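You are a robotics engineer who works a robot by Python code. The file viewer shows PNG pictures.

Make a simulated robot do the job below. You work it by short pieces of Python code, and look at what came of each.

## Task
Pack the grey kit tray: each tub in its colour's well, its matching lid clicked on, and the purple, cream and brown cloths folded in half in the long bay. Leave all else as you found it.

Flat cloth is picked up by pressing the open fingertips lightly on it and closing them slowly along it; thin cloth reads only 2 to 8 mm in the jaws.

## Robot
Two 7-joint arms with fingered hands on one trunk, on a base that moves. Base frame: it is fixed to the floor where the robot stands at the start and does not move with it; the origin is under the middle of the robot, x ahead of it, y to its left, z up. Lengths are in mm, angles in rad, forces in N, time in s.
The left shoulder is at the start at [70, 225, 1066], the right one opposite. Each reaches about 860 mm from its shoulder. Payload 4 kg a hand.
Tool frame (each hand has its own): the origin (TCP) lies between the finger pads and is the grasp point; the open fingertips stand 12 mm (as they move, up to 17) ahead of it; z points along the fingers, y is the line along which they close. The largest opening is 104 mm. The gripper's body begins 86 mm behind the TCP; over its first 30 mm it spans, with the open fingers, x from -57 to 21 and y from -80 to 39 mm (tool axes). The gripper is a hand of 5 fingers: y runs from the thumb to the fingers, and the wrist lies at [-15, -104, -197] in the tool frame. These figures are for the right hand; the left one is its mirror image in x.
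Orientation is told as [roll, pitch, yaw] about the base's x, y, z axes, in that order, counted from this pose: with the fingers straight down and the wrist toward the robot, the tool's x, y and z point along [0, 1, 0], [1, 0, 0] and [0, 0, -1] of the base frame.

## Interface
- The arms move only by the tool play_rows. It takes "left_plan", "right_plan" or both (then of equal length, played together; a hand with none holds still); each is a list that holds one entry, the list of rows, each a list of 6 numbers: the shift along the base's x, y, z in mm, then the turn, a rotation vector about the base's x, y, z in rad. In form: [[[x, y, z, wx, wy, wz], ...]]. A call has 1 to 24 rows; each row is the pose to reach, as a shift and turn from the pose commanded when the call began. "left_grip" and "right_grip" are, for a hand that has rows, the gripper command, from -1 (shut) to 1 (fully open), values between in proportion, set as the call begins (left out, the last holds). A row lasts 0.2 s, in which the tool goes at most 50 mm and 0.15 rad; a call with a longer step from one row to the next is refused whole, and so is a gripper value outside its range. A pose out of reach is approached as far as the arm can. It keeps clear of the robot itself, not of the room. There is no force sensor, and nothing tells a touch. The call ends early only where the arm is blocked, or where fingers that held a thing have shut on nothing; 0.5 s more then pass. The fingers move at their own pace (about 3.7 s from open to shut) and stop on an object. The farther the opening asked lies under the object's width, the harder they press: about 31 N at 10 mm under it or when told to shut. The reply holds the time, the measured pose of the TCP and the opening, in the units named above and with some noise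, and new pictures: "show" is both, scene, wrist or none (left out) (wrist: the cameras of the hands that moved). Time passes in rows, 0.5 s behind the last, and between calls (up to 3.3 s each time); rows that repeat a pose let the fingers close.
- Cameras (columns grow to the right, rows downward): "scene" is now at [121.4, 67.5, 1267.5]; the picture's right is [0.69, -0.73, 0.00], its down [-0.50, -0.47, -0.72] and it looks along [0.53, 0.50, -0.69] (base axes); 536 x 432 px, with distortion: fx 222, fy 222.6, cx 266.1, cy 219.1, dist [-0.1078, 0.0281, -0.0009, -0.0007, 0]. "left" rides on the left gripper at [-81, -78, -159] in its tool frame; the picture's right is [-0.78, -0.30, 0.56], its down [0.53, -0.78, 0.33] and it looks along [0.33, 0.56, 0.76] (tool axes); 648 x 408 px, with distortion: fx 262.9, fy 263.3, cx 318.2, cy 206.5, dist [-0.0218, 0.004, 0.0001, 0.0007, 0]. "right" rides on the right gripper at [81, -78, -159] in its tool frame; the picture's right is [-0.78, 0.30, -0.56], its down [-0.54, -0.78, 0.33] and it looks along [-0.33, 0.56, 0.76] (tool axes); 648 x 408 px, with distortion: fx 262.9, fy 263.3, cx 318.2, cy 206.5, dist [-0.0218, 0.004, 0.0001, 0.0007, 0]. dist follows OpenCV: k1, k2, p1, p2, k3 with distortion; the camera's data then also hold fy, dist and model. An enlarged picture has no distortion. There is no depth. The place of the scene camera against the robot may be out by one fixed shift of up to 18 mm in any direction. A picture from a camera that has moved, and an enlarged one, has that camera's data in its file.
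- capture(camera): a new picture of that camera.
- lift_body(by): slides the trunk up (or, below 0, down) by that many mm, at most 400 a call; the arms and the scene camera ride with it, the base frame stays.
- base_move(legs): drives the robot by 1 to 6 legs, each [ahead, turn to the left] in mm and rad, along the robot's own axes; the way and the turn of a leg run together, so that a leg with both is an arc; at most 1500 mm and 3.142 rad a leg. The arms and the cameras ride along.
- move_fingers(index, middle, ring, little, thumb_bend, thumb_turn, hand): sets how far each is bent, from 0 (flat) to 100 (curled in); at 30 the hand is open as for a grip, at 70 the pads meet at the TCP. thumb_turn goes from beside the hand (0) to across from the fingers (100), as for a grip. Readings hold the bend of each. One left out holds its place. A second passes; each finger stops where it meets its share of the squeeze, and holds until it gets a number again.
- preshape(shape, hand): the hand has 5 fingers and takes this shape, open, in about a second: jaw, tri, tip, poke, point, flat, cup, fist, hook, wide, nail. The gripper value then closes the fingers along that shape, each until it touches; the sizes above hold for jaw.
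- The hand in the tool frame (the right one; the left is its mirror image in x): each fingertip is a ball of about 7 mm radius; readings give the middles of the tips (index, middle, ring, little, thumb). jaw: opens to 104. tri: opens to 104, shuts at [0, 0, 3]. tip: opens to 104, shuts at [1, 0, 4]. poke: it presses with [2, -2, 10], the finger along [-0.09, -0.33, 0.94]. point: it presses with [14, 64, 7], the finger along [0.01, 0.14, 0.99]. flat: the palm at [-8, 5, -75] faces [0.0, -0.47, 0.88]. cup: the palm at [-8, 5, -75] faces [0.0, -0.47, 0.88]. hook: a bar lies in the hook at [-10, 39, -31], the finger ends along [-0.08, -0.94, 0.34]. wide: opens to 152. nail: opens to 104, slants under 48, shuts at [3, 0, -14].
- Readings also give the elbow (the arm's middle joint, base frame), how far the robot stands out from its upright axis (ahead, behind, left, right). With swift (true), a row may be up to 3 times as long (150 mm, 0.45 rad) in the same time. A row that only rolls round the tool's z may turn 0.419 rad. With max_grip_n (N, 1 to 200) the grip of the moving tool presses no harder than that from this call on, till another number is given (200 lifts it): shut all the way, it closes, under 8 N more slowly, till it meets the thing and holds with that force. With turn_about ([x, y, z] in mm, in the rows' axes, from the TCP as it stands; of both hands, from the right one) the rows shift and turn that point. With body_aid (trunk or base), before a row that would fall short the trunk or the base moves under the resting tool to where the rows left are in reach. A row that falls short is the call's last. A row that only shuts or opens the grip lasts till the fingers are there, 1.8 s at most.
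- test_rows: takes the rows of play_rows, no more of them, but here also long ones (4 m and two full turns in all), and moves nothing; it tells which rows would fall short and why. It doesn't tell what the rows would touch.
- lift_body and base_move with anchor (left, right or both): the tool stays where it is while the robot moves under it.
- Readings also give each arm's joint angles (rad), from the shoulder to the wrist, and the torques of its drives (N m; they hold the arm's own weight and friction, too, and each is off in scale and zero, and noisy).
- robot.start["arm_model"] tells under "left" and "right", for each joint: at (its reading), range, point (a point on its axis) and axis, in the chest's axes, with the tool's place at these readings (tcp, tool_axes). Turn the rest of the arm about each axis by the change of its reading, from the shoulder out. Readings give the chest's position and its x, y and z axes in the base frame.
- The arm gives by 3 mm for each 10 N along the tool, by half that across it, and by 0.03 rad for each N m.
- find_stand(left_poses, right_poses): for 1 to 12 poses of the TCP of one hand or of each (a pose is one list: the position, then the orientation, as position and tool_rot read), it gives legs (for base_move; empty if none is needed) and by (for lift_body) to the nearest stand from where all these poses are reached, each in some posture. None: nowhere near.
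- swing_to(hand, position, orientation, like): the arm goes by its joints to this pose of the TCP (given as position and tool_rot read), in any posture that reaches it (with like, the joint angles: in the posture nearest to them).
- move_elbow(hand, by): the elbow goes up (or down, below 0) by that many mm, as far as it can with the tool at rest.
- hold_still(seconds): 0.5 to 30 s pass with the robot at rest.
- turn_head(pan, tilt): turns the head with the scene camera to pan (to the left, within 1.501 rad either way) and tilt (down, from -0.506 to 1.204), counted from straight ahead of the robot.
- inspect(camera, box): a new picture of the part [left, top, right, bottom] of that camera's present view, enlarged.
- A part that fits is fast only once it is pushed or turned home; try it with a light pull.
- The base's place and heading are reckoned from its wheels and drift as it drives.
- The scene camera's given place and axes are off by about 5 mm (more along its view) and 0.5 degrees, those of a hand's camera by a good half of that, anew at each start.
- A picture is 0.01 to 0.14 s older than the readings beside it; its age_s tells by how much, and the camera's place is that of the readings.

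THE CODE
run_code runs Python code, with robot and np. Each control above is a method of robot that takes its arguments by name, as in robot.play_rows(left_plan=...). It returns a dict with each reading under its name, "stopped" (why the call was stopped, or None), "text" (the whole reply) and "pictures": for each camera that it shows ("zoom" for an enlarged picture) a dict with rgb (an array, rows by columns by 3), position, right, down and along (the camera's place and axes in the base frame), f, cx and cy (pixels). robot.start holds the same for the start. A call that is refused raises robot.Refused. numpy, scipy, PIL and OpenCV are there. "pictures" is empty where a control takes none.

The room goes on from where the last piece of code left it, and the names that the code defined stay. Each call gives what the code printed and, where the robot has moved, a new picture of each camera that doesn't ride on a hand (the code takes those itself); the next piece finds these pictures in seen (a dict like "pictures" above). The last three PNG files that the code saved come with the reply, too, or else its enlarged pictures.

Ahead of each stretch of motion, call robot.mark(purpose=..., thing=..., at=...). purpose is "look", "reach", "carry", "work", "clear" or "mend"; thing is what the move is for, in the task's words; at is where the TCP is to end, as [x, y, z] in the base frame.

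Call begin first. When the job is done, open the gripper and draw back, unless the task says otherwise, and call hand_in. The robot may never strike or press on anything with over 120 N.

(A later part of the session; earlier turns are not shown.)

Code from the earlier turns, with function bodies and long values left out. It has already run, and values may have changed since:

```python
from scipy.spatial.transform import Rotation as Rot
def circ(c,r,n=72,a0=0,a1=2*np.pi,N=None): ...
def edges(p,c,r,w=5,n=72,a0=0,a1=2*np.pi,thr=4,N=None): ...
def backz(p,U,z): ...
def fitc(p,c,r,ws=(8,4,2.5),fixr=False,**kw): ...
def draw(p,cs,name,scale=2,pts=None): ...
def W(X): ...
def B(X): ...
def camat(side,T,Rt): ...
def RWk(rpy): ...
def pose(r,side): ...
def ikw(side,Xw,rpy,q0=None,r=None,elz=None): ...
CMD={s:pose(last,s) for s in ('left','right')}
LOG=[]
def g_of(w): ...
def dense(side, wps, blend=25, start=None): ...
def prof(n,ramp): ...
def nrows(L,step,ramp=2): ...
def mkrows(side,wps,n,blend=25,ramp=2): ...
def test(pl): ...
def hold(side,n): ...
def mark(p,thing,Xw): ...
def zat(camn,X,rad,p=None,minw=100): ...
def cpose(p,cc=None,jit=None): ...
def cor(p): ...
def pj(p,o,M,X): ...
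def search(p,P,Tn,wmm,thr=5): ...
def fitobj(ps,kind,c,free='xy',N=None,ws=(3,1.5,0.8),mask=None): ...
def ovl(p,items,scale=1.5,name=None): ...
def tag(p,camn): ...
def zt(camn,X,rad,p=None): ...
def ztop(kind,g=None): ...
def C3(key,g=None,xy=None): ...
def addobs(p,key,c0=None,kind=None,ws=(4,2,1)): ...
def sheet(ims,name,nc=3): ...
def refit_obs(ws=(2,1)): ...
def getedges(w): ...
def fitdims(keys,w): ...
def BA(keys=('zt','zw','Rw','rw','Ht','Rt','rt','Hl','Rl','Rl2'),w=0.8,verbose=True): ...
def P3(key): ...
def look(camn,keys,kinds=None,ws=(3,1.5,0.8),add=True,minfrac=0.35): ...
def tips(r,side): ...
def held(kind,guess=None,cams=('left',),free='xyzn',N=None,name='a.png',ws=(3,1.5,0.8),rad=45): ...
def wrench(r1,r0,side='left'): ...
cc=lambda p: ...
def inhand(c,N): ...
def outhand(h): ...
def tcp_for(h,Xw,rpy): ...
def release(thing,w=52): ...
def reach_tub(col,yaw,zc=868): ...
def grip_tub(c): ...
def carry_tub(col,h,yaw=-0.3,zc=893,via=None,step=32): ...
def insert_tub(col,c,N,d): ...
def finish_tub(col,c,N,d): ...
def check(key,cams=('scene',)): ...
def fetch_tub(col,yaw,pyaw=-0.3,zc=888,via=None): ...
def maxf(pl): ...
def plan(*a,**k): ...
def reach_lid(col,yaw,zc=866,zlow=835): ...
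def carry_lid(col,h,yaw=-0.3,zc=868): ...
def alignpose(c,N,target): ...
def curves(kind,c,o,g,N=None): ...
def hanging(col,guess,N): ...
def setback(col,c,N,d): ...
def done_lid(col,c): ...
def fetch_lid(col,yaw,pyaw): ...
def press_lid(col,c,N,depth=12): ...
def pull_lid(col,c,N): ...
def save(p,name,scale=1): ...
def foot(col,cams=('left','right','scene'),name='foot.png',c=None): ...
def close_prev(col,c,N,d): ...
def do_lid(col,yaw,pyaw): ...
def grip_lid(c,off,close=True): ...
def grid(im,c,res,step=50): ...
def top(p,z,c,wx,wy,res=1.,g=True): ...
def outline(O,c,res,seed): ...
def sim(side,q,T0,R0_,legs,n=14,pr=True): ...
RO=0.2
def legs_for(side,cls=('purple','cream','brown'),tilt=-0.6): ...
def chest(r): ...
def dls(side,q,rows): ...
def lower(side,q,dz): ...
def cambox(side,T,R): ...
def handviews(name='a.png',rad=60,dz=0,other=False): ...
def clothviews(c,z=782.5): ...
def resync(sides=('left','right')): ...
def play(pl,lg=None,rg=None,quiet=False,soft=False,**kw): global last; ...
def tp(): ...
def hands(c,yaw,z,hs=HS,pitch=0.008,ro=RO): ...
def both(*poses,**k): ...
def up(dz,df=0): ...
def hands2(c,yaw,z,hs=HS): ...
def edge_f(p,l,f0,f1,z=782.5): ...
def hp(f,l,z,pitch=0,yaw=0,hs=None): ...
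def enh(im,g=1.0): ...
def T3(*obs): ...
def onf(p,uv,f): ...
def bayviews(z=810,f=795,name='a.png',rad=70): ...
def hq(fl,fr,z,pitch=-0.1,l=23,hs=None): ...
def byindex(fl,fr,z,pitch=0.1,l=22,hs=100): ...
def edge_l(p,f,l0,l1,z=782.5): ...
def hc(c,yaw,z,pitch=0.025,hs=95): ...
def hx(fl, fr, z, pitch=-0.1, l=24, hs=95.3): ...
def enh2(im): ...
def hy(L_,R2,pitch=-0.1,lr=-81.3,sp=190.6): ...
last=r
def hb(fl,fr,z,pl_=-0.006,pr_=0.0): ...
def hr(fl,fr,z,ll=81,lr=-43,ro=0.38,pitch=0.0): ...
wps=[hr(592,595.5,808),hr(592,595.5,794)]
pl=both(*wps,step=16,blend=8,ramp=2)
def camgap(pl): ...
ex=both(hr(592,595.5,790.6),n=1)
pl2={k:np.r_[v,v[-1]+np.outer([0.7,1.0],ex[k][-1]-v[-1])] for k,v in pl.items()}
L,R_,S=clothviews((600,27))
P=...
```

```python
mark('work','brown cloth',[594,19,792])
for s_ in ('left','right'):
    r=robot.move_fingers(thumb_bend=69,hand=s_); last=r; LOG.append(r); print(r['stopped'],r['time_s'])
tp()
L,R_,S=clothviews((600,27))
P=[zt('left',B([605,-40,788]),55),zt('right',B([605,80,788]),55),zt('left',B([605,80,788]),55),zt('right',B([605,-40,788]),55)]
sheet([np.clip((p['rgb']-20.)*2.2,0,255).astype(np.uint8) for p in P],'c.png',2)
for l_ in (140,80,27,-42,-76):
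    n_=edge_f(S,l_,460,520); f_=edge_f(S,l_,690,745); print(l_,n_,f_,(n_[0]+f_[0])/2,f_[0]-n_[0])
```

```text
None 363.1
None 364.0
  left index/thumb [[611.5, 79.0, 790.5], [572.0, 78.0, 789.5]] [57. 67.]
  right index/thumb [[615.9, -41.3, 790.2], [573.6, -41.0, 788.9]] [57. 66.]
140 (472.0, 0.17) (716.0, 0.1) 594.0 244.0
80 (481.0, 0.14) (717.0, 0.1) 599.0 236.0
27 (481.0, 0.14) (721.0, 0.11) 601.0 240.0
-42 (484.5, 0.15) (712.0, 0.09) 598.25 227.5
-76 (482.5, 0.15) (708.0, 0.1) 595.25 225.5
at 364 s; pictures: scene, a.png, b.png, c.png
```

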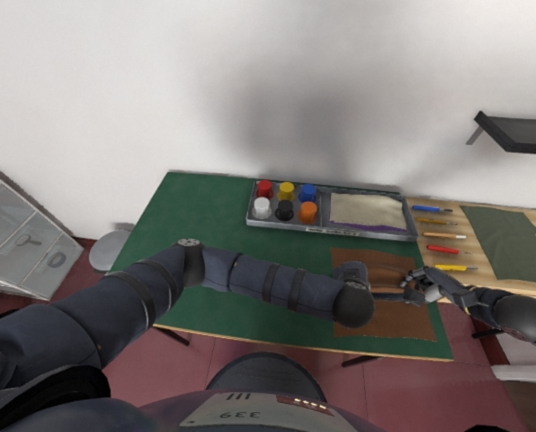

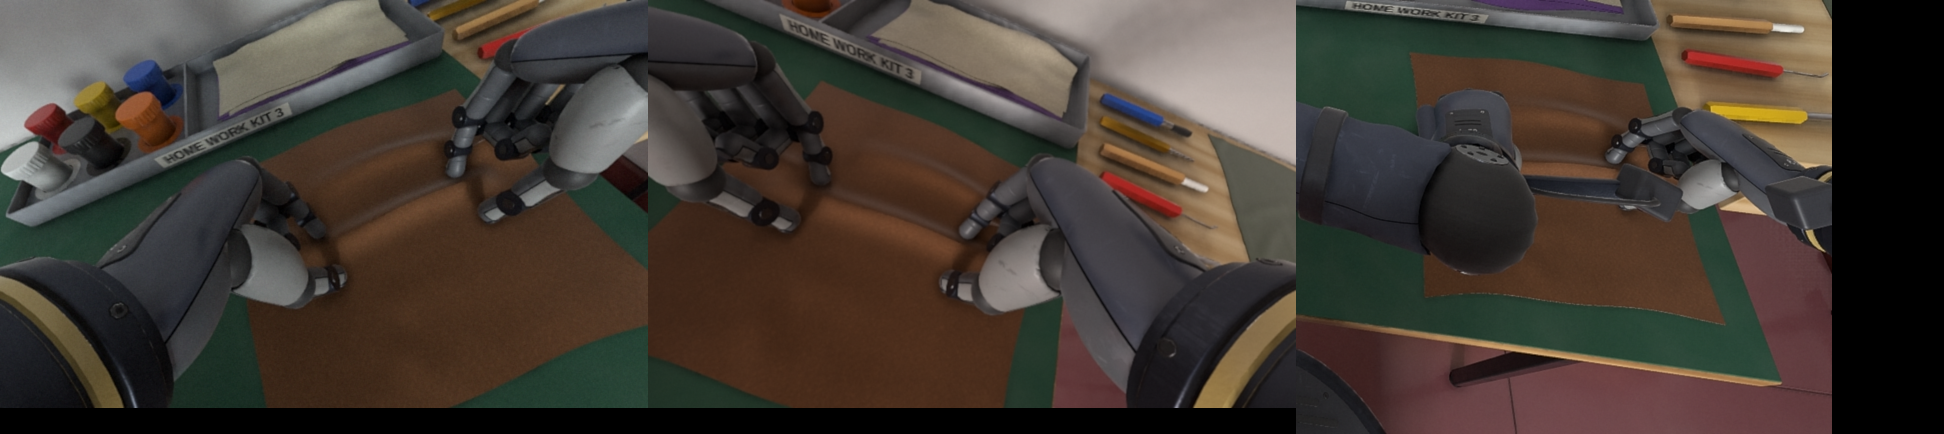

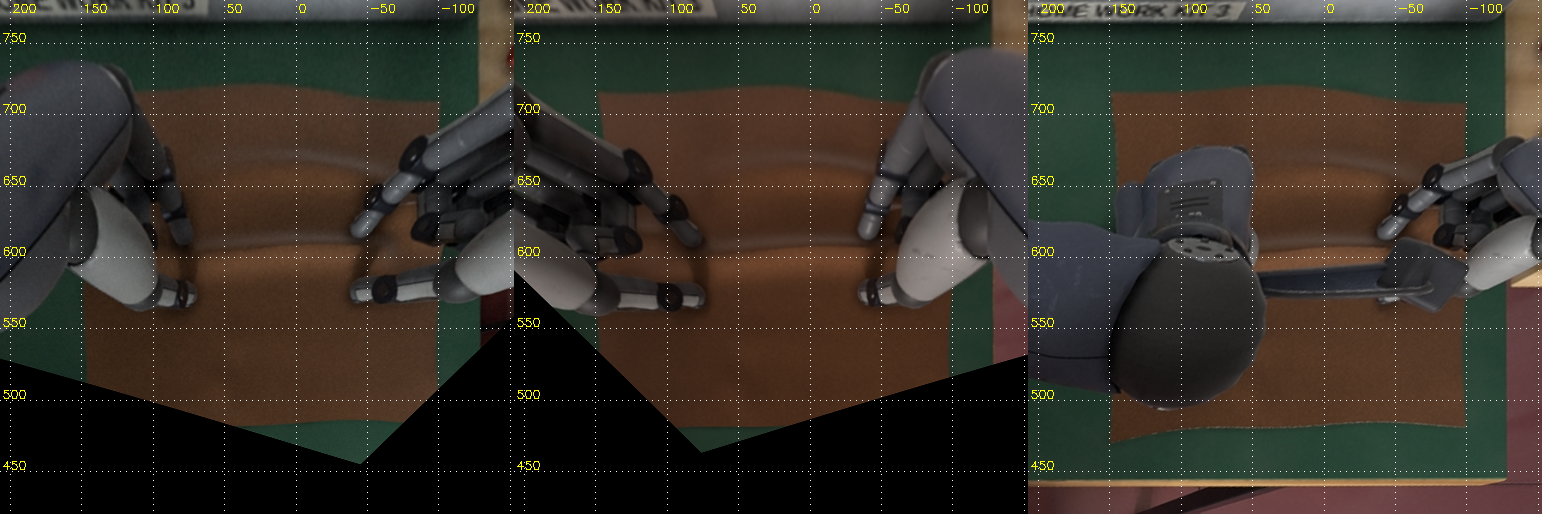

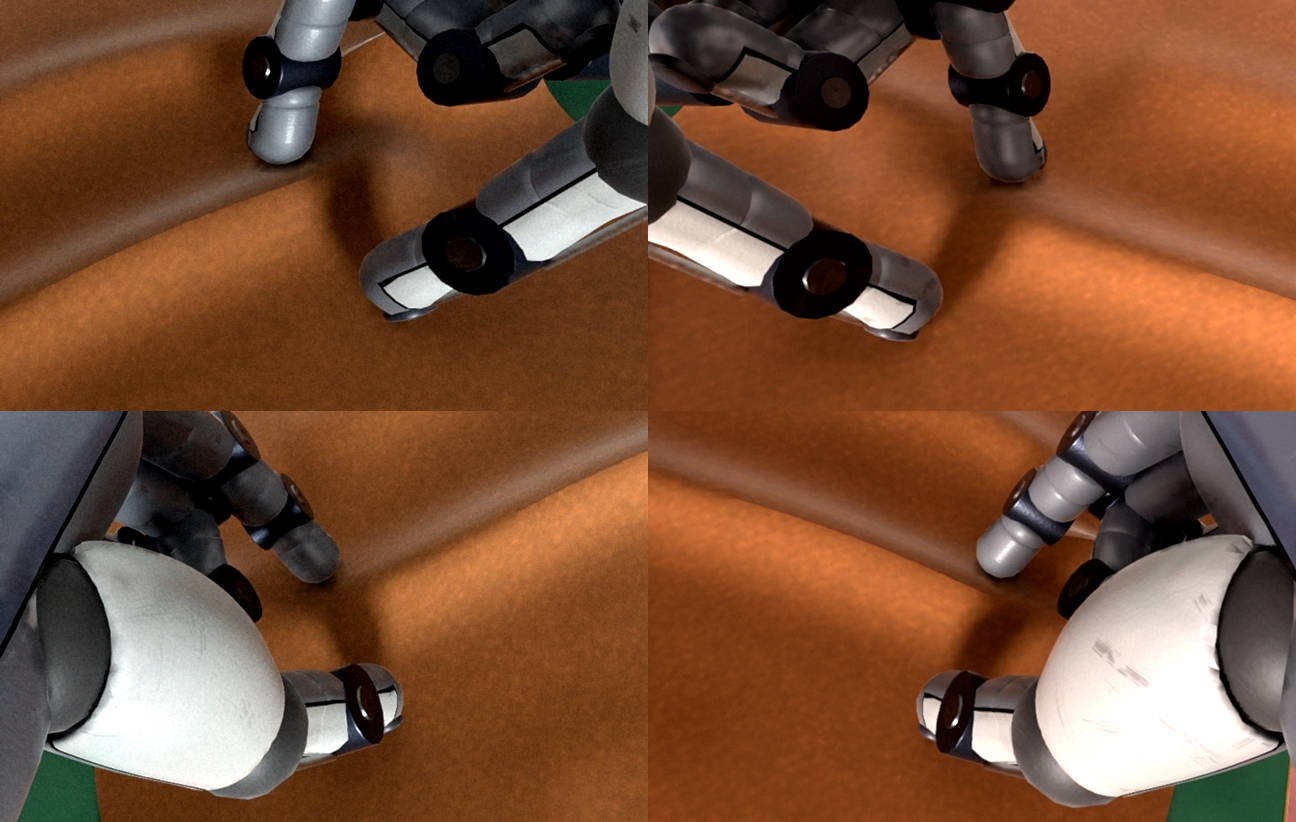

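```python
r=play(both(hr(592,595.5,791.2,pitch=0.06),n=3),soft=True); tp()
L,R_,S=clothviews((600,27))
P=[zt('left',B([605,-40,788]),55),zt('right',B([605,80,788]),55),zt('left',B([605,80,788]),55),zt('right',B([605,-40,788]),55)]
sheet([np.clip((p['rgb']-20.)*2.2,0,255).astype(np.uint8) for p in P],'c.png',2)
for l_ in (140,80,27,-42,-76):
    n_=edge_f(S,l_,460,520); f_=edge_f(S,l_,690,745); print(l_,n_,f_,(n_[0]+f_[0])/2,f_[0]-n_[0])
```

```text
left at [591.8  81.5 793.5] err [-0.2  0.5  2. ] [-0.002 -0.006  0.003] w 17.5 elbow [541. 474. 941.] t 365.1
right at [595.9 -42.6 793.1] err [0.4 0.4 1.9] [-0.003 -0.008  0.004] w 15.8 elbow [ 281. -271. 1143.] t 365.1
  left index/thumb [[612.5, 79.8, 789.3], [581.4, 78.5, 790.3]] [59. 68.]
  right index/thumb [[617.0, -41.3, 788.6], [586.2, -39.7, 790.9]] [59. 69.]
140 (472.0, 0.17) (716.0, 0.1) 594.0 244.0
80 (481.0, 0.14) (717.0, 0.1) 599.0 236.0
27 (481.0, 0.15) (721.0, 0.1) 601.0 240.0
-42 (484.5, 0.15) (711.5, 0.09) 598.0 227.0
-76 (482.0, 0.14) (708.5, 0.1) 595.25 226.5
at 365 s; pictures: scene, a.png, b.png, c.png
```

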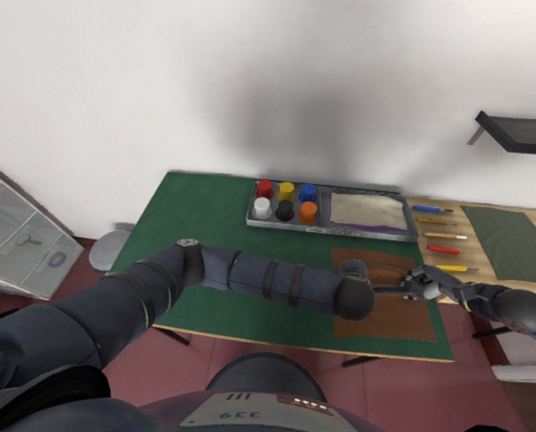

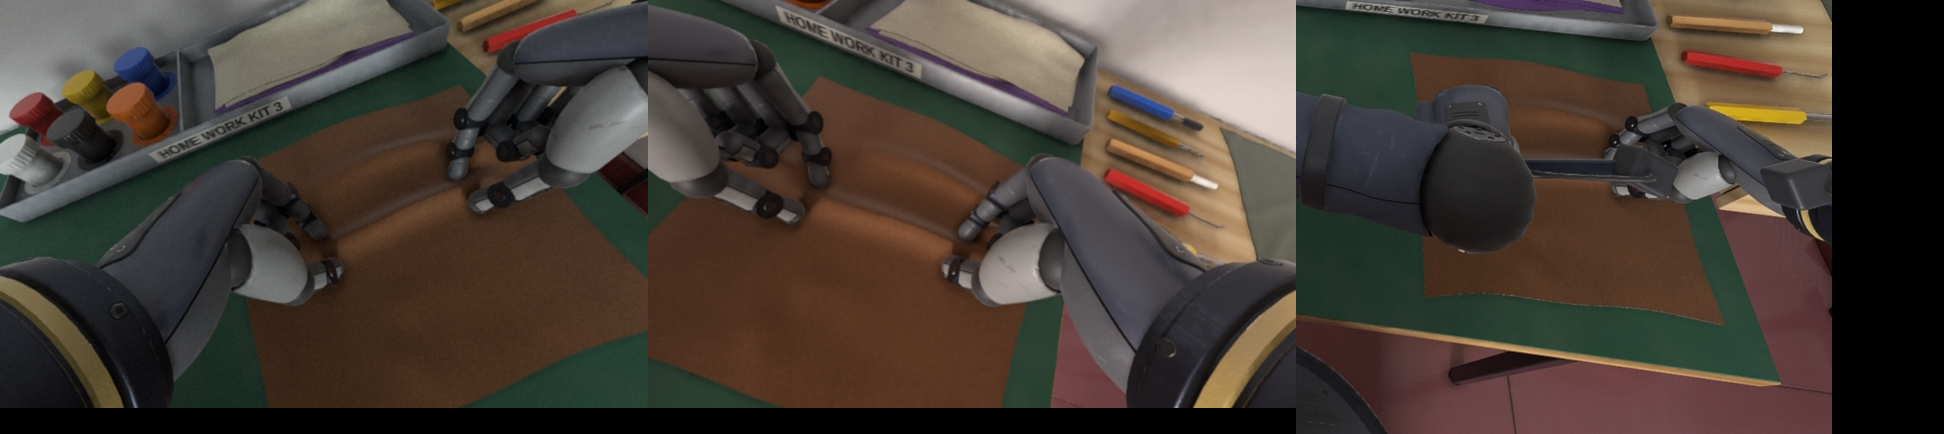

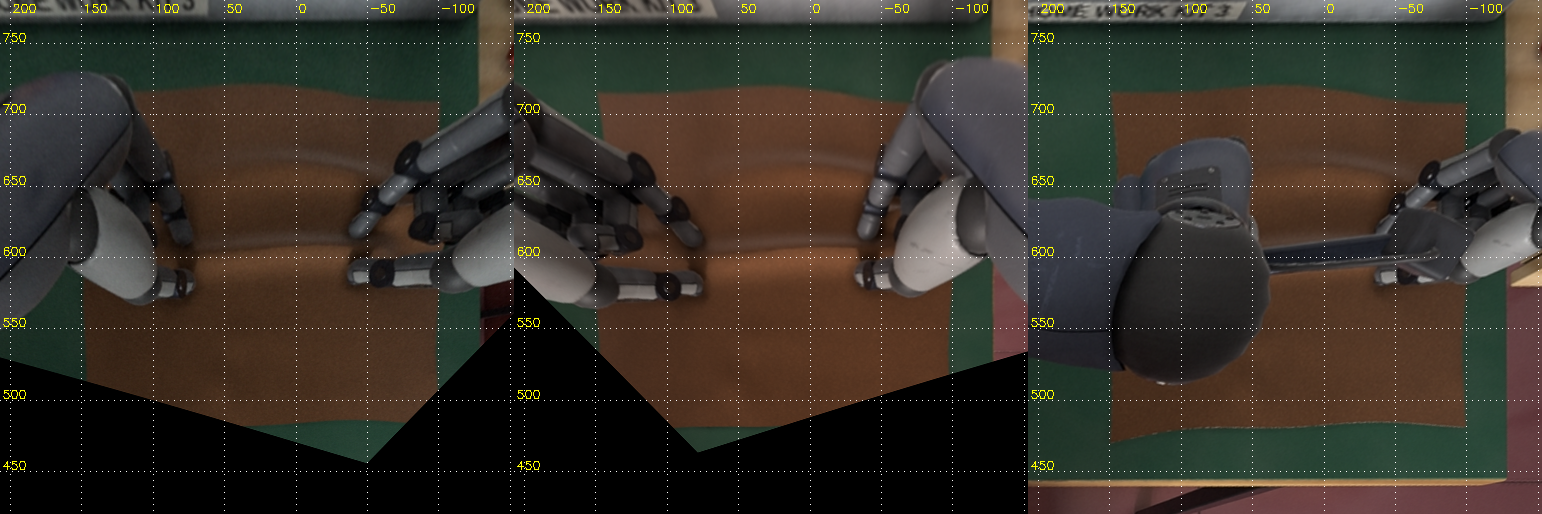

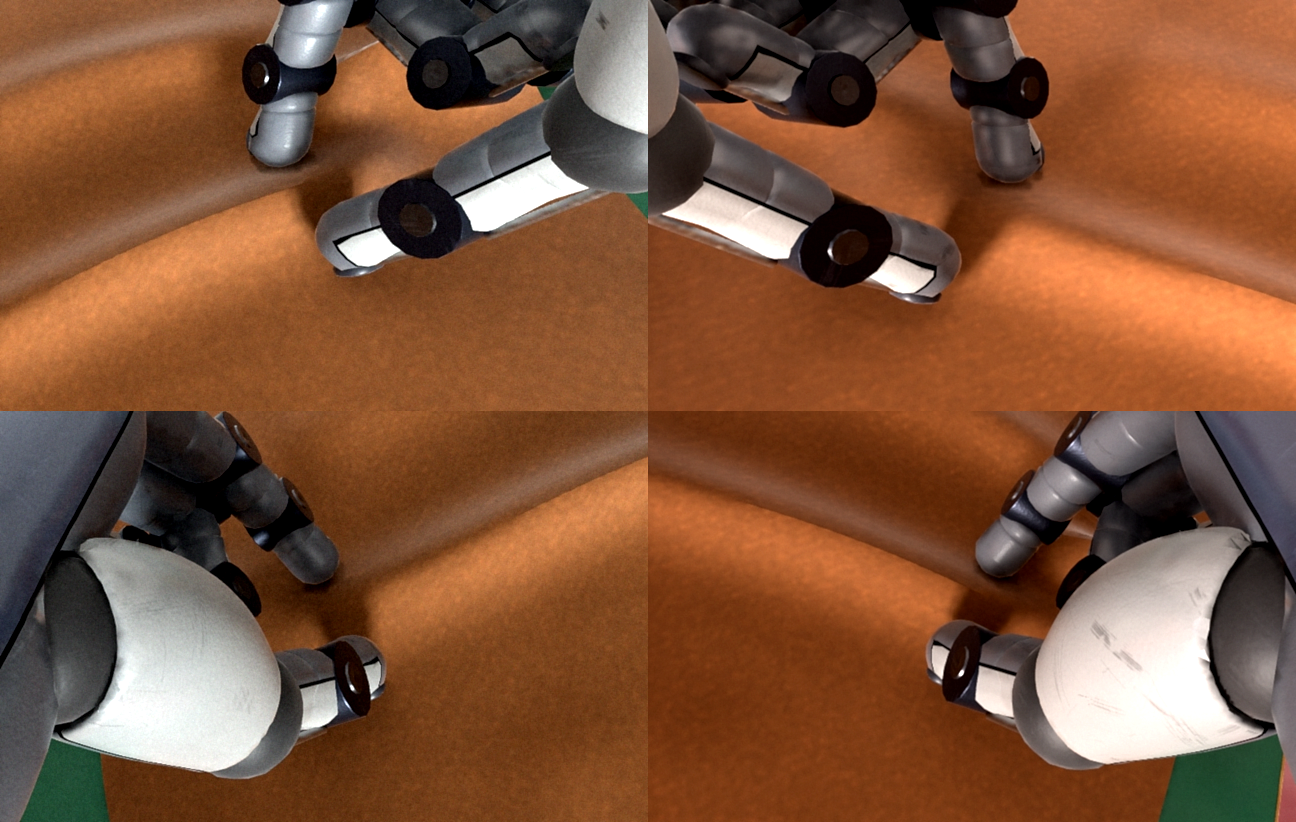

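```python
mark('reach','brown cloth',[600,19,793.5])
r=play(both(hr(593,597,793.4,pitch=0.02),n=2),soft=True); tp()
pl=both(hr(599,604,793.4,pitch=0.01),n=3); pl={k:np.r_[v,np.tile(v[-1],(3,1))] for k,v in pl.items()}
r=play(pl,lg=0,rg=0,max_grip_n=10,soft=True); tp()
L,R_,S=clothviews((600,27))
P=[zt('left',B([605,-40,788]),55),zt('right',B([605,80,788]),55),zt('left',B([605,80,788]),55),zt('right',B([605,-40,788]),55)]
sheet([np.clip((p['rgb']-20.)*2.2,0,255).astype(np.uint8) for p in P],'c.png',2)
for l_ in (140,80,27,-42,-76):
    n_=edge_f(S,l_,460,520); f_=edge_f(S,l_,690,745); print(l_,n_,f_,(n_[0]+f_[0])/2,f_[0]-n_[0])
```

```text
left at [593.3  80.7 793.5] err [ 0.3 -0.3 -0.2] [ 0.003 -0.001  0.004] w 18.2 elbow [541. 472. 941.] t 365.9
right at [597.2 -43.2 793.9] err [ 0.2 -0.2  0.5] [ 0.004 -0.003  0.004] w 16.8 elbow [ 277. -271. 1143.] t 365.9
  left index/thumb [[615.2, 79.9, 788.5], [583.1, 77.7, 789.9]] [58. 69.]
  right index/thumb [[619.5, -41.7, 789.9], [588.4, -40.5, 792.5]] [58. 69.]
left at [598.8  81.  793.6] err [-0.2  0.  -0.1] [0.003 0.    0.003] w 0.0 elbow [542. 473. 942.] t 367.5
right at [604.3 -43.4 793.5] err [ 0.3 -0.4  0.1] [-0.003 -0.001  0.005] w 0.0 elbow [ 283. -271. 1142.] t 367.5
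  left index/thumb [[606.1, 78.2, 789.1], [595.6, 78.9, 789.2]] [66. 70.]
  right index/thumb [[610.7, -40.0, 789.5], [601.2, -42.5, 789.8]] [67. 32.]
140 (471.5, 0.15) (716.0, 0.1) 593.75 244.5
80 (481.5, 0.14) (717.5, 0.1) 599.5 236.0
27 (483.0, 0.14) (721.0, 0.11) 602.0 238.0
-42 (488.0, 0.15) (711.5, 0.09) 599.75 223.5
-76 (485.5, 0.14) (708.5, 0.1) 597.0 223.0
at 370 s; pictures: scene, a.png, b.png, c.png
```

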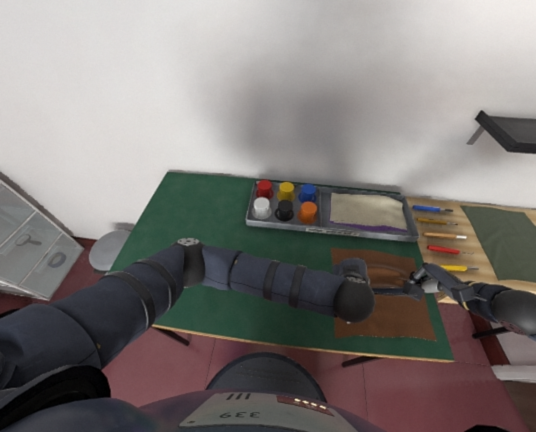

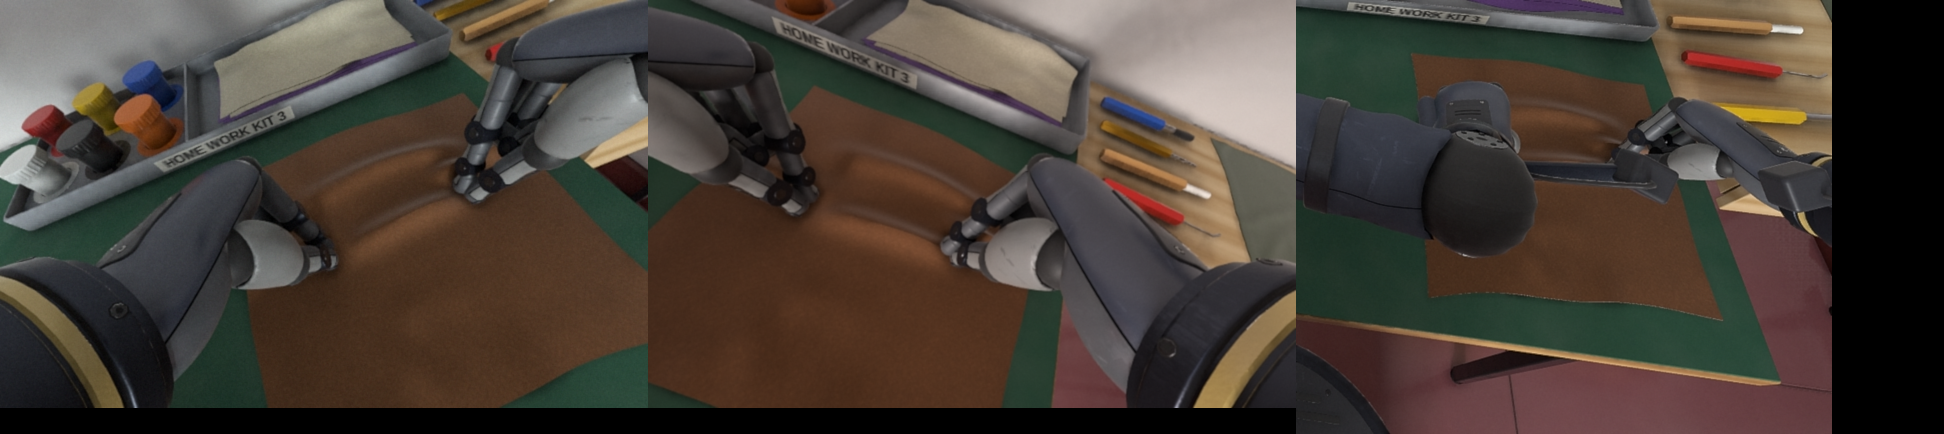

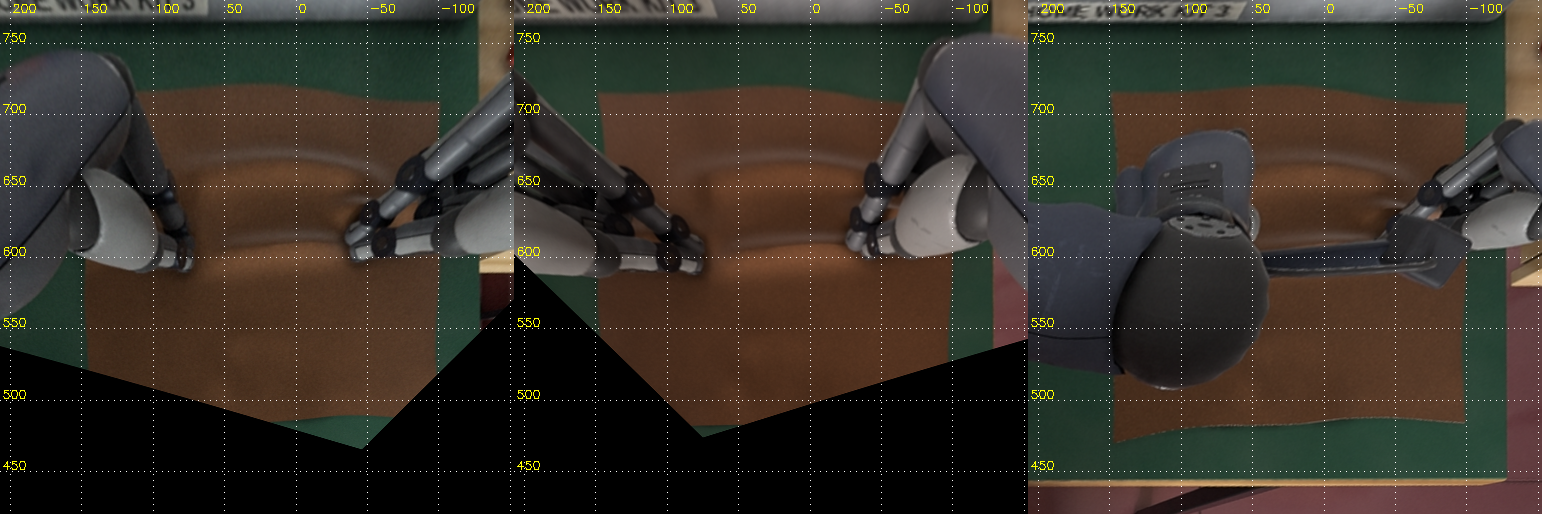

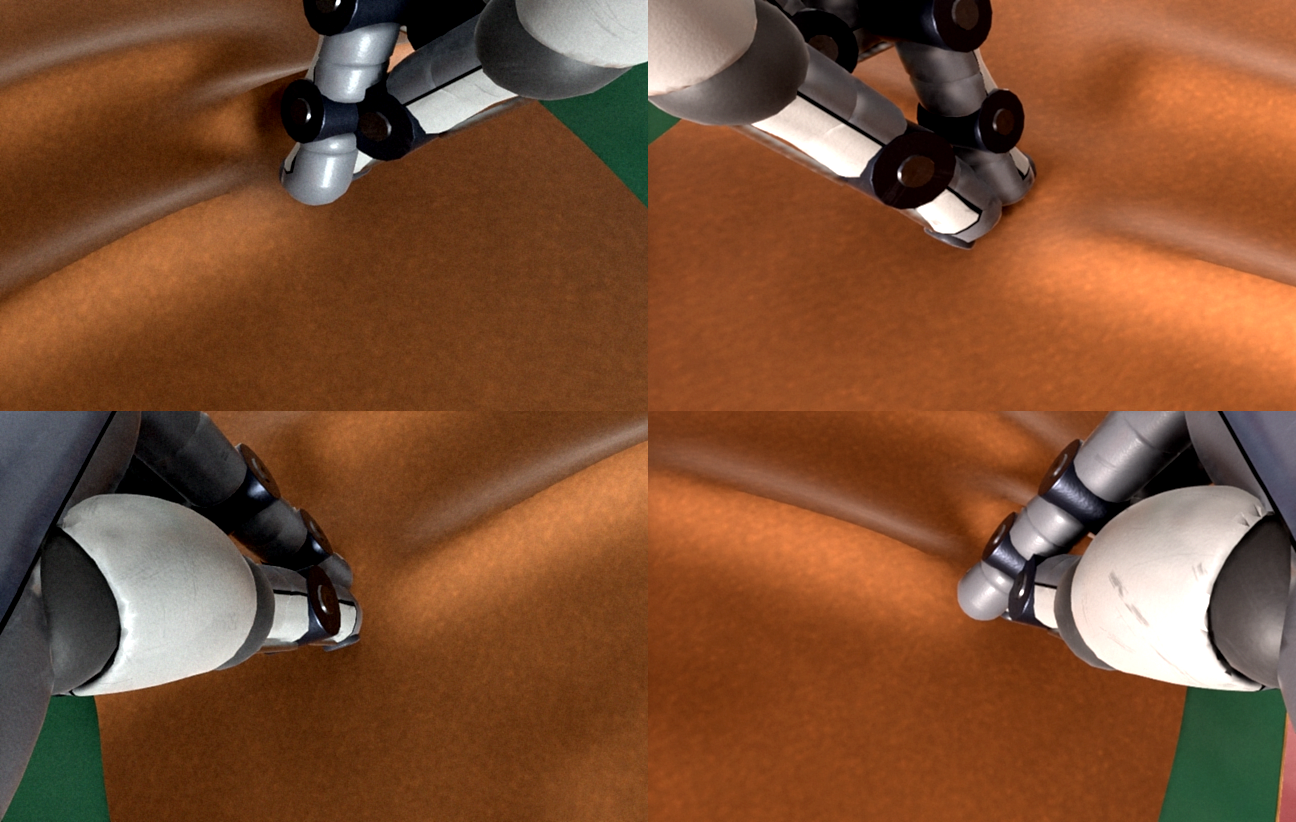

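```python
mark('mend','brown cloth',[705,-72,792])
r=play(both(up(12),n=2),soft=True)
pl=plan(left=[([585,131,812],[-RO,0.008,0]),([579,131.5,803],[-RO,0.008,0])],right=[([650,-66,815],[0.24,0,0]),([678,-72,808],[RO,0,0]),([679,-72,796],[RO,0,0])],step=20,blend=12,ramp=2)
print(len(pl['left']),camgap(pl)); 
r=play(pl,lg=58,rg=14,soft=True); tp()
pl=plan(right=[([679,-72,791.3],None),([706,-72,791.3],None)],step=9,blend=2,ramp=1); print(len(pl['right']))
r=play(pl,soft=True); tp()
L,R_,S=clothviews((610,27))
for l_ in (140,131,80,27,-42,-76,-88):
    n_=edge_f(S,l_,460,520); f_=edge_f(L,l_,690,750); print(l_,n_,f_,(n_[0]+f_[0])/2,f_[0]-n_[0])
```

```text
left at [599.   80.7 805.3] err [ 0.  -0.3 -0.4] [0.003 0.    0.003] w 0.0 elbow [545. 472. 945.] t 370.8
right at [604.3 -43.8 805.1] err [ 0.3 -0.8 -0.3] [-0.003 -0.001  0.005] w 0.0 elbow [ 276. -271. 1144.] t 370.8
7 [33. 34. 35. 37. 39. 40. 40.]
left at [578.9 131.3 802.7] err [-0.1 -0.2 -0.3] [ 0.003 -0.001  0.002] w 57.1 elbow [551. 483. 952.] t 372.6
right at [679.8 -72.7 796. ] err [ 0.8 -0.7  0. ] [ 0.001 -0.    -0.002] w 14.5 elbow [ 343. -268. 1137.] t 372.6
  left index/thumb [[614.8, 131.0, 799.8], [542.5, 130.5, 799.4]] [47. 48.]
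  right index/thumb [[693.7, -71.8, 792.2], [664.3, -72.1, 792.6]] [63. 64.]
5
right at [705.2 -71.5 792.3] err [-0.8  0.5  1. ] [ 0.001  0.003 -0.002] w 15.2 elbow [ 370. -263. 1138.] t 374.1
  left index/thumb [[614.6, 130.9, 800.1], [542.3, 130.4, 799.7]] [47. 48.]
  right index/thumb [[719.1, -70.5, 788.5], [689.7, -70.9, 789.0]] [64. 64.]
140 (472.0, 0.17) (717.5, 0.08) 594.75 245.5
131 (474.0, 0.17) (718.0, 0.08) 596.0 244.0
80 (481.5, 0.12) (722.0, 0.07) 601.75 240.5
27 (483.0, 0.14) (729.5, 0.08) 606.25 246.5
-42 (487.5, 0.16) (726.5, 0.07) 607.0 239.0
-76 (485.5, 0.14) (719.0, 0.07) 602.25 233.5
-88 (484.5, 0.14) (729.5, 0.08) 607.0 245.0
at 374 s; pictures: scene, a.png, b.png
```

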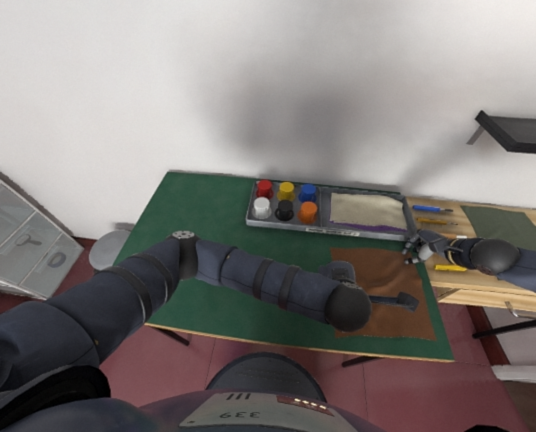

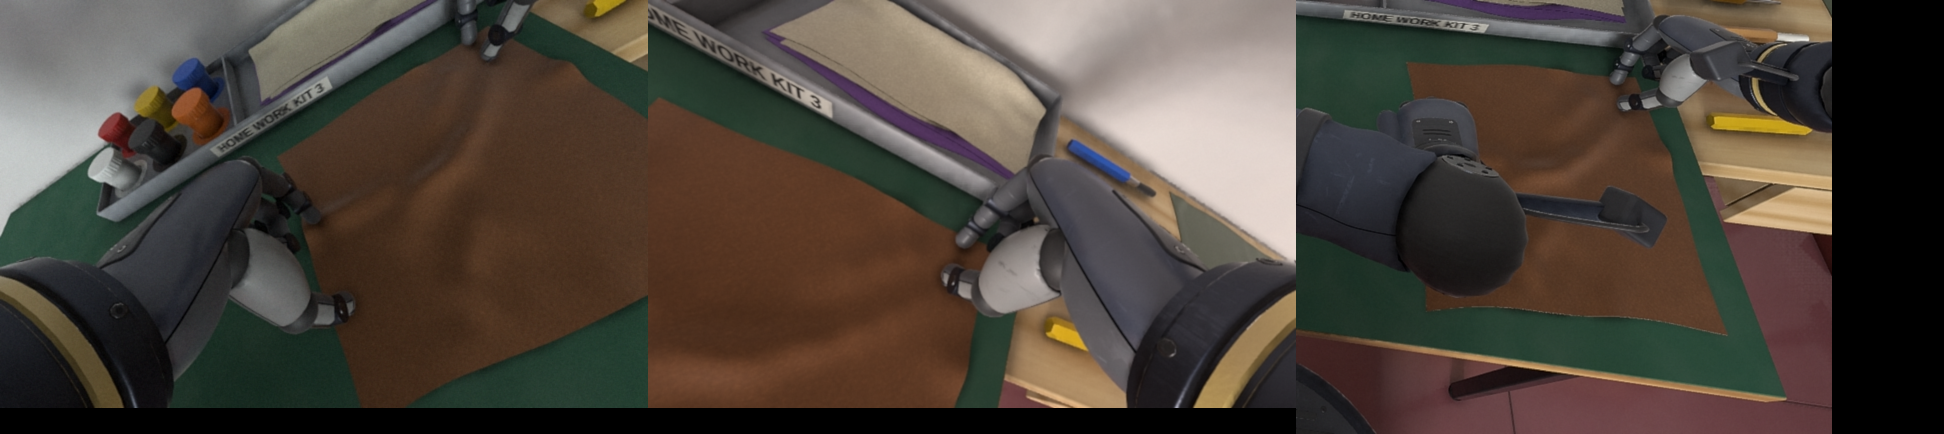

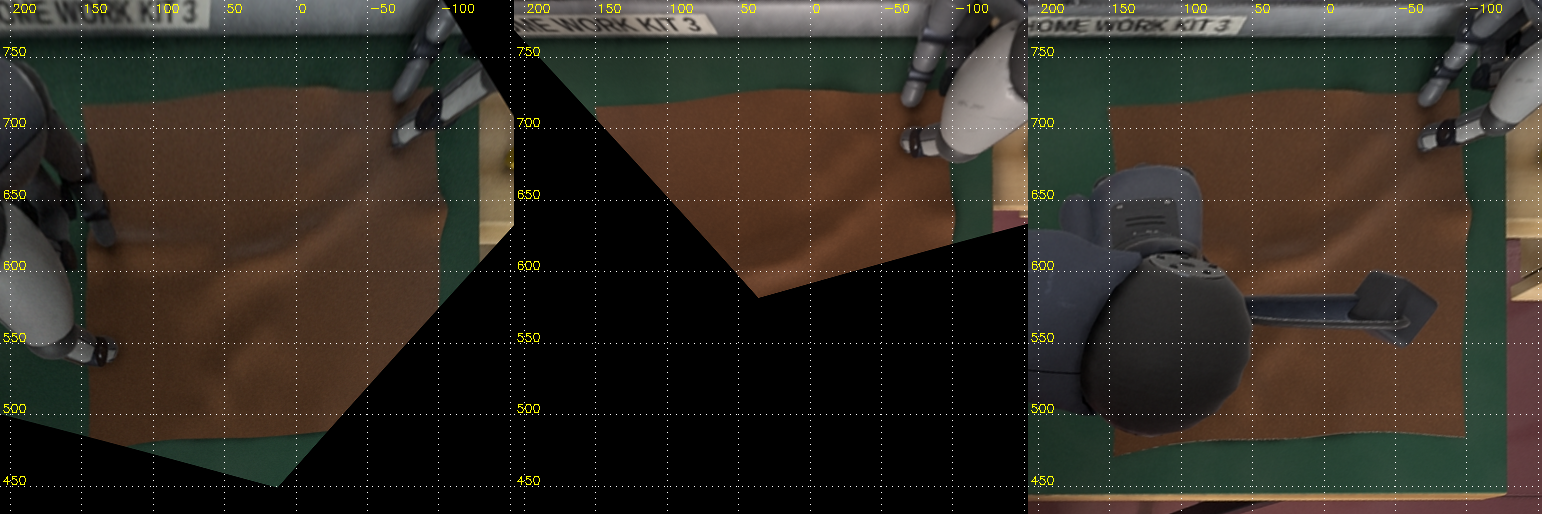

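```python
mark('reach','brown cloth',[600,-76,791])
r=play(plan(right=[([705,-72,803],None)],n=2),soft=True)
pl=plan(left=[([586.5,131.5,801],[-RO,0.008,0])],right=[([680,-73,810],[RO,0.008,0]),([604,-76,808],[RO,0.008,0]),([600,-76,796],[RO,0.008,0])],step=22,blend=10,ramp=2)
ex=plan(left=[([586.5,131.5,801],[-RO,0.008,0])],right=[([600,-76,790.7],[RO,0.008,0])],n=1)
pl2={k:np.r_[v,v[-1]+np.outer([0.7,1.0],ex[k][-1]-v[-1])] for k,v in pl.items()}; print(len(pl2['left']),camgap(pl2))
r=play(pl2,lg=48,rg=48,max_grip_n=20,soft=True); tp()
mark('work','brown cloth',[600,-76,792])
r=robot.move_fingers(thumb_bend=66,hand='right'); last=r; LOG.append(r); print(r['stopped'],r['time_s']); tp()
def brownlook():
    global L,R_,S
    L,R_,S=clothviews((605,27))
    P=[zt('left',B([610,-70,788]),55),zt('right',B([605,120,788]),55),zt('left',B([605,120,788]),55),zt('right',B([610,-60,788]),55)]
    sheet([np.clip((p['rgb']-20.)*2.2,0,255).astype(np.uint8) for p in P],'c.png',2)
    for l_ in (140,131,27,-76,-88):
        n_=edge_f(S,l_,460,540); f_=edge_f(S,l_,680,750); print(l_,n_,f_,(n_[0]+f_[0])/2,f_[0]-n_[0])
brownlook()
```

```text
right at [704.8 -72.1 802.8] err [-0.2 -0.1 -0.2] [ 0.001 -0.    -0.003] w 14.5 elbow [ 364. -263. 1140.] t 375.1
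10 [41. 41. 42. 43. 43. 44. 44. 44. 44. 44.]
left at [586.4 131.5 801.2] err [-0.1  0.   0.2] [ 0.001 -0.001  0.002] w 47.5 elbow [552. 485. 953.] t 377.5
right at [600.7 -76.7 792.1] err [ 0.7 -0.7  1.4] [-0.003 -0.001 -0.002] w 46.5 elbow [ 271. -271. 1143.] t 377.5
  left index/thumb [[617.5, 131.2, 797.8], [554.2, 131.3, 799.2]] [51. 51.]
  right index/thumb [[631.8, -76.7, 788.0], [569.1, -76.4, 790.0]] [51. 52.]
None 378.3
  left index/thumb [[617.3, 131.4, 798.1], [554.0, 131.5, 799.5]] [51. 51.]
  right index/thumb [[630.0, -75.9, 788.4], [576.2, -74.0, 789.3]] [51. 61.]
140 (472.0, 0.15) (716.0, 0.1) 594.0 244.0
131 (474.0, 0.17) (717.0, 0.11) 595.5 243.0
27 (483.5, 0.16) (728.0, 0.1) 605.75 244.5
-76 (490.5, 0.14) (728.5, 0.1) 609.5 238.0
-88 (490.5, 0.13) (730.0, 0.1) 610.25 239.5
at 378 s; pictures: scene, a.png, b.png, c.png
```

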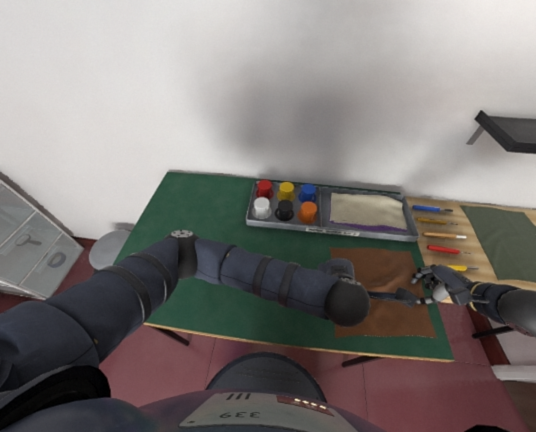

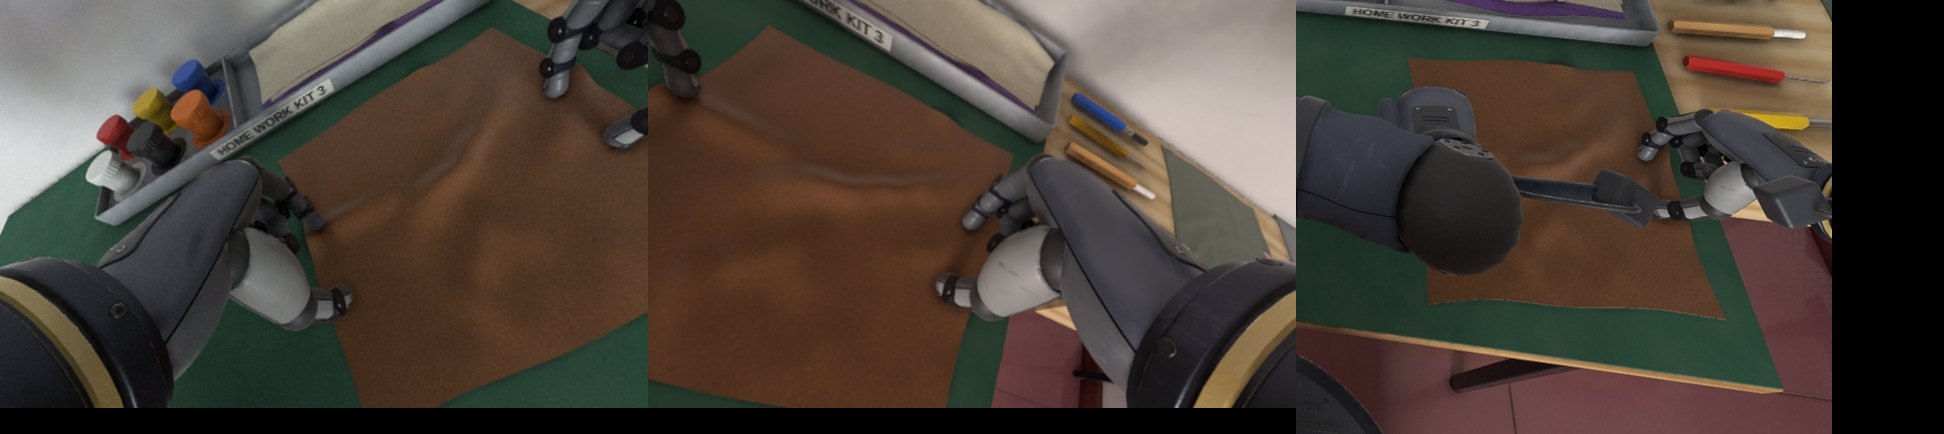

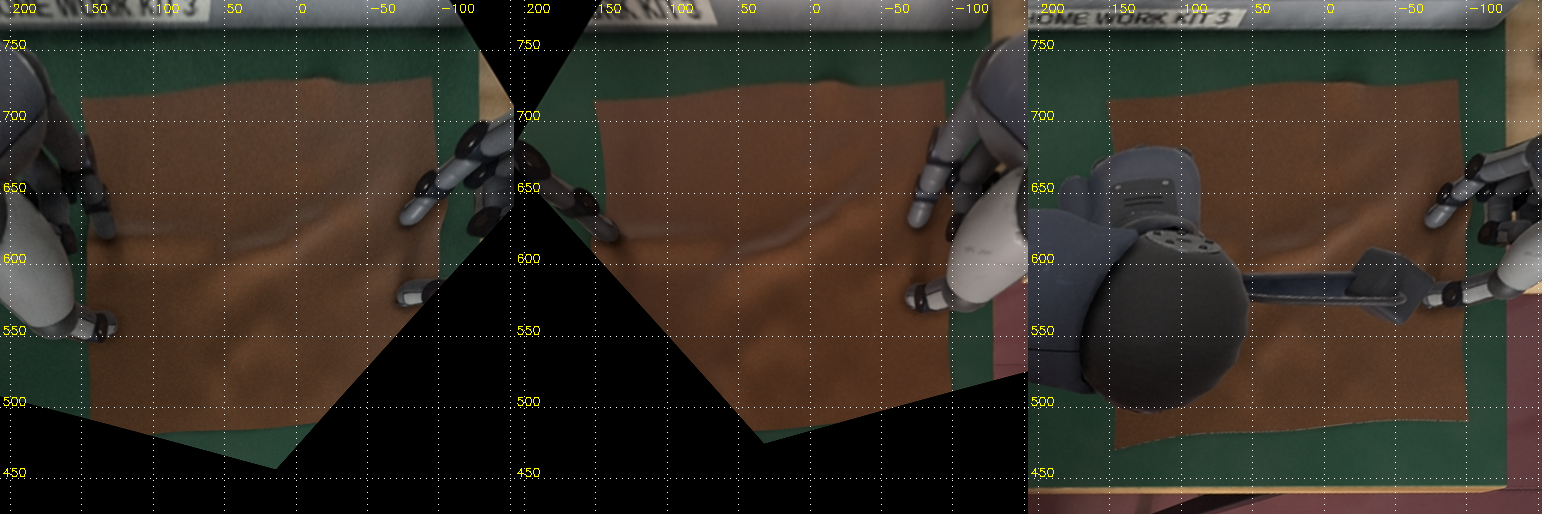

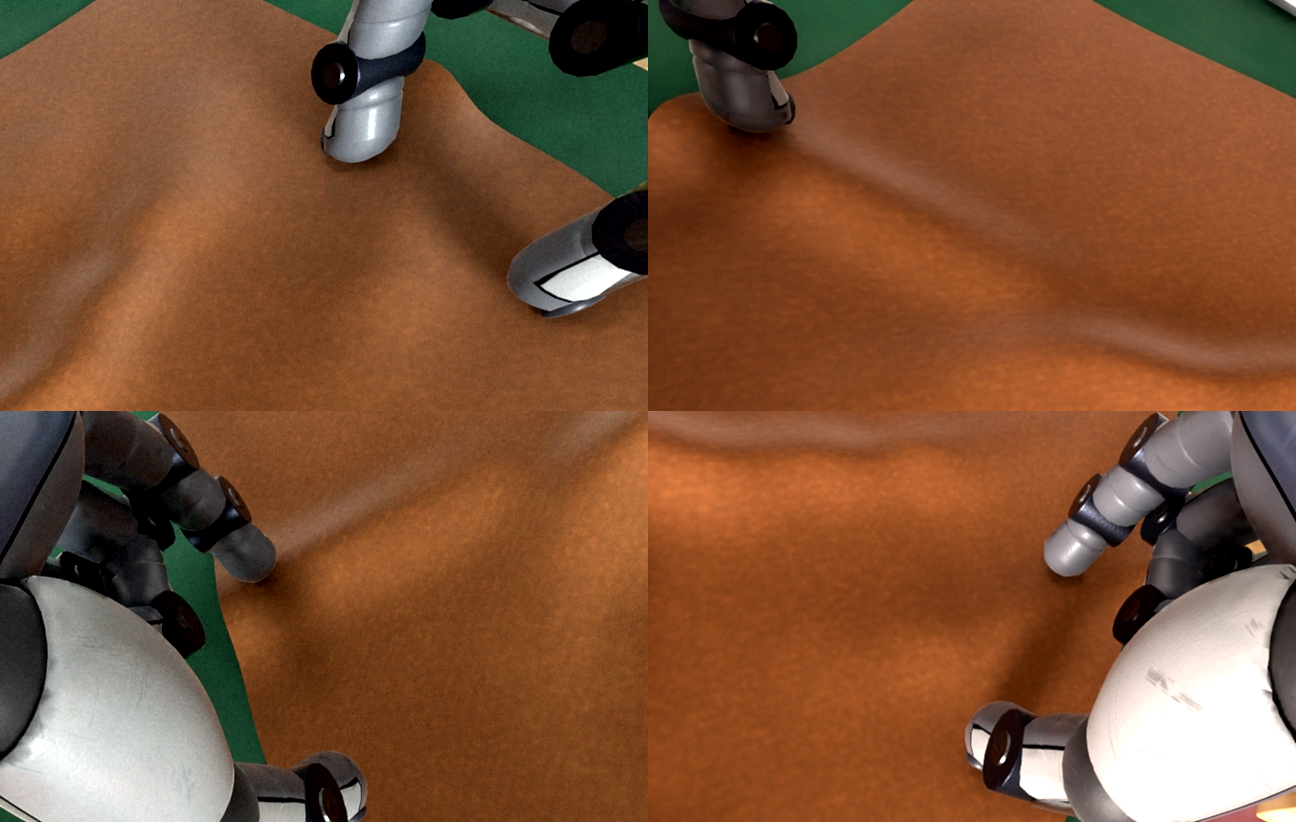

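```python
r=robot.move_fingers(thumb_bend=73,hand='right'); last=r; LOG.append(r); print(r['stopped'],r['time_s']); tp()
print(W(pose(last,'right')[0]).round(1), last['right_fingertips'][4])
brownlook()
```

```text
None 379.2
  left index/thumb [[617.7, 131.5, 798.1], [554.4, 131.5, 799.5]] [51. 51.]
  right index/thumb [[629.9, -75.7, 787.3], [598.3, -71.4, 791.4]] [52. 73.]
[600.3 -75.9 791.9] [4.3, -2.0, 1.4]
140 (469.0, 0.11) (716.0, 0.11) 592.5 247.0
131 (471.5, 0.17) (716.5, 0.11) 594.0 245.0
27 (489.0, 0.17) (728.0, 0.1) 608.5 239.0
-76 (506.5, 0.14) (728.0, 0.1) 617.25 221.5
-88 (507.5, 0.13) (729.5, 0.1) 618.5 222.0
at 379 s; pictures: scene, a.png, b.png, c.png
```

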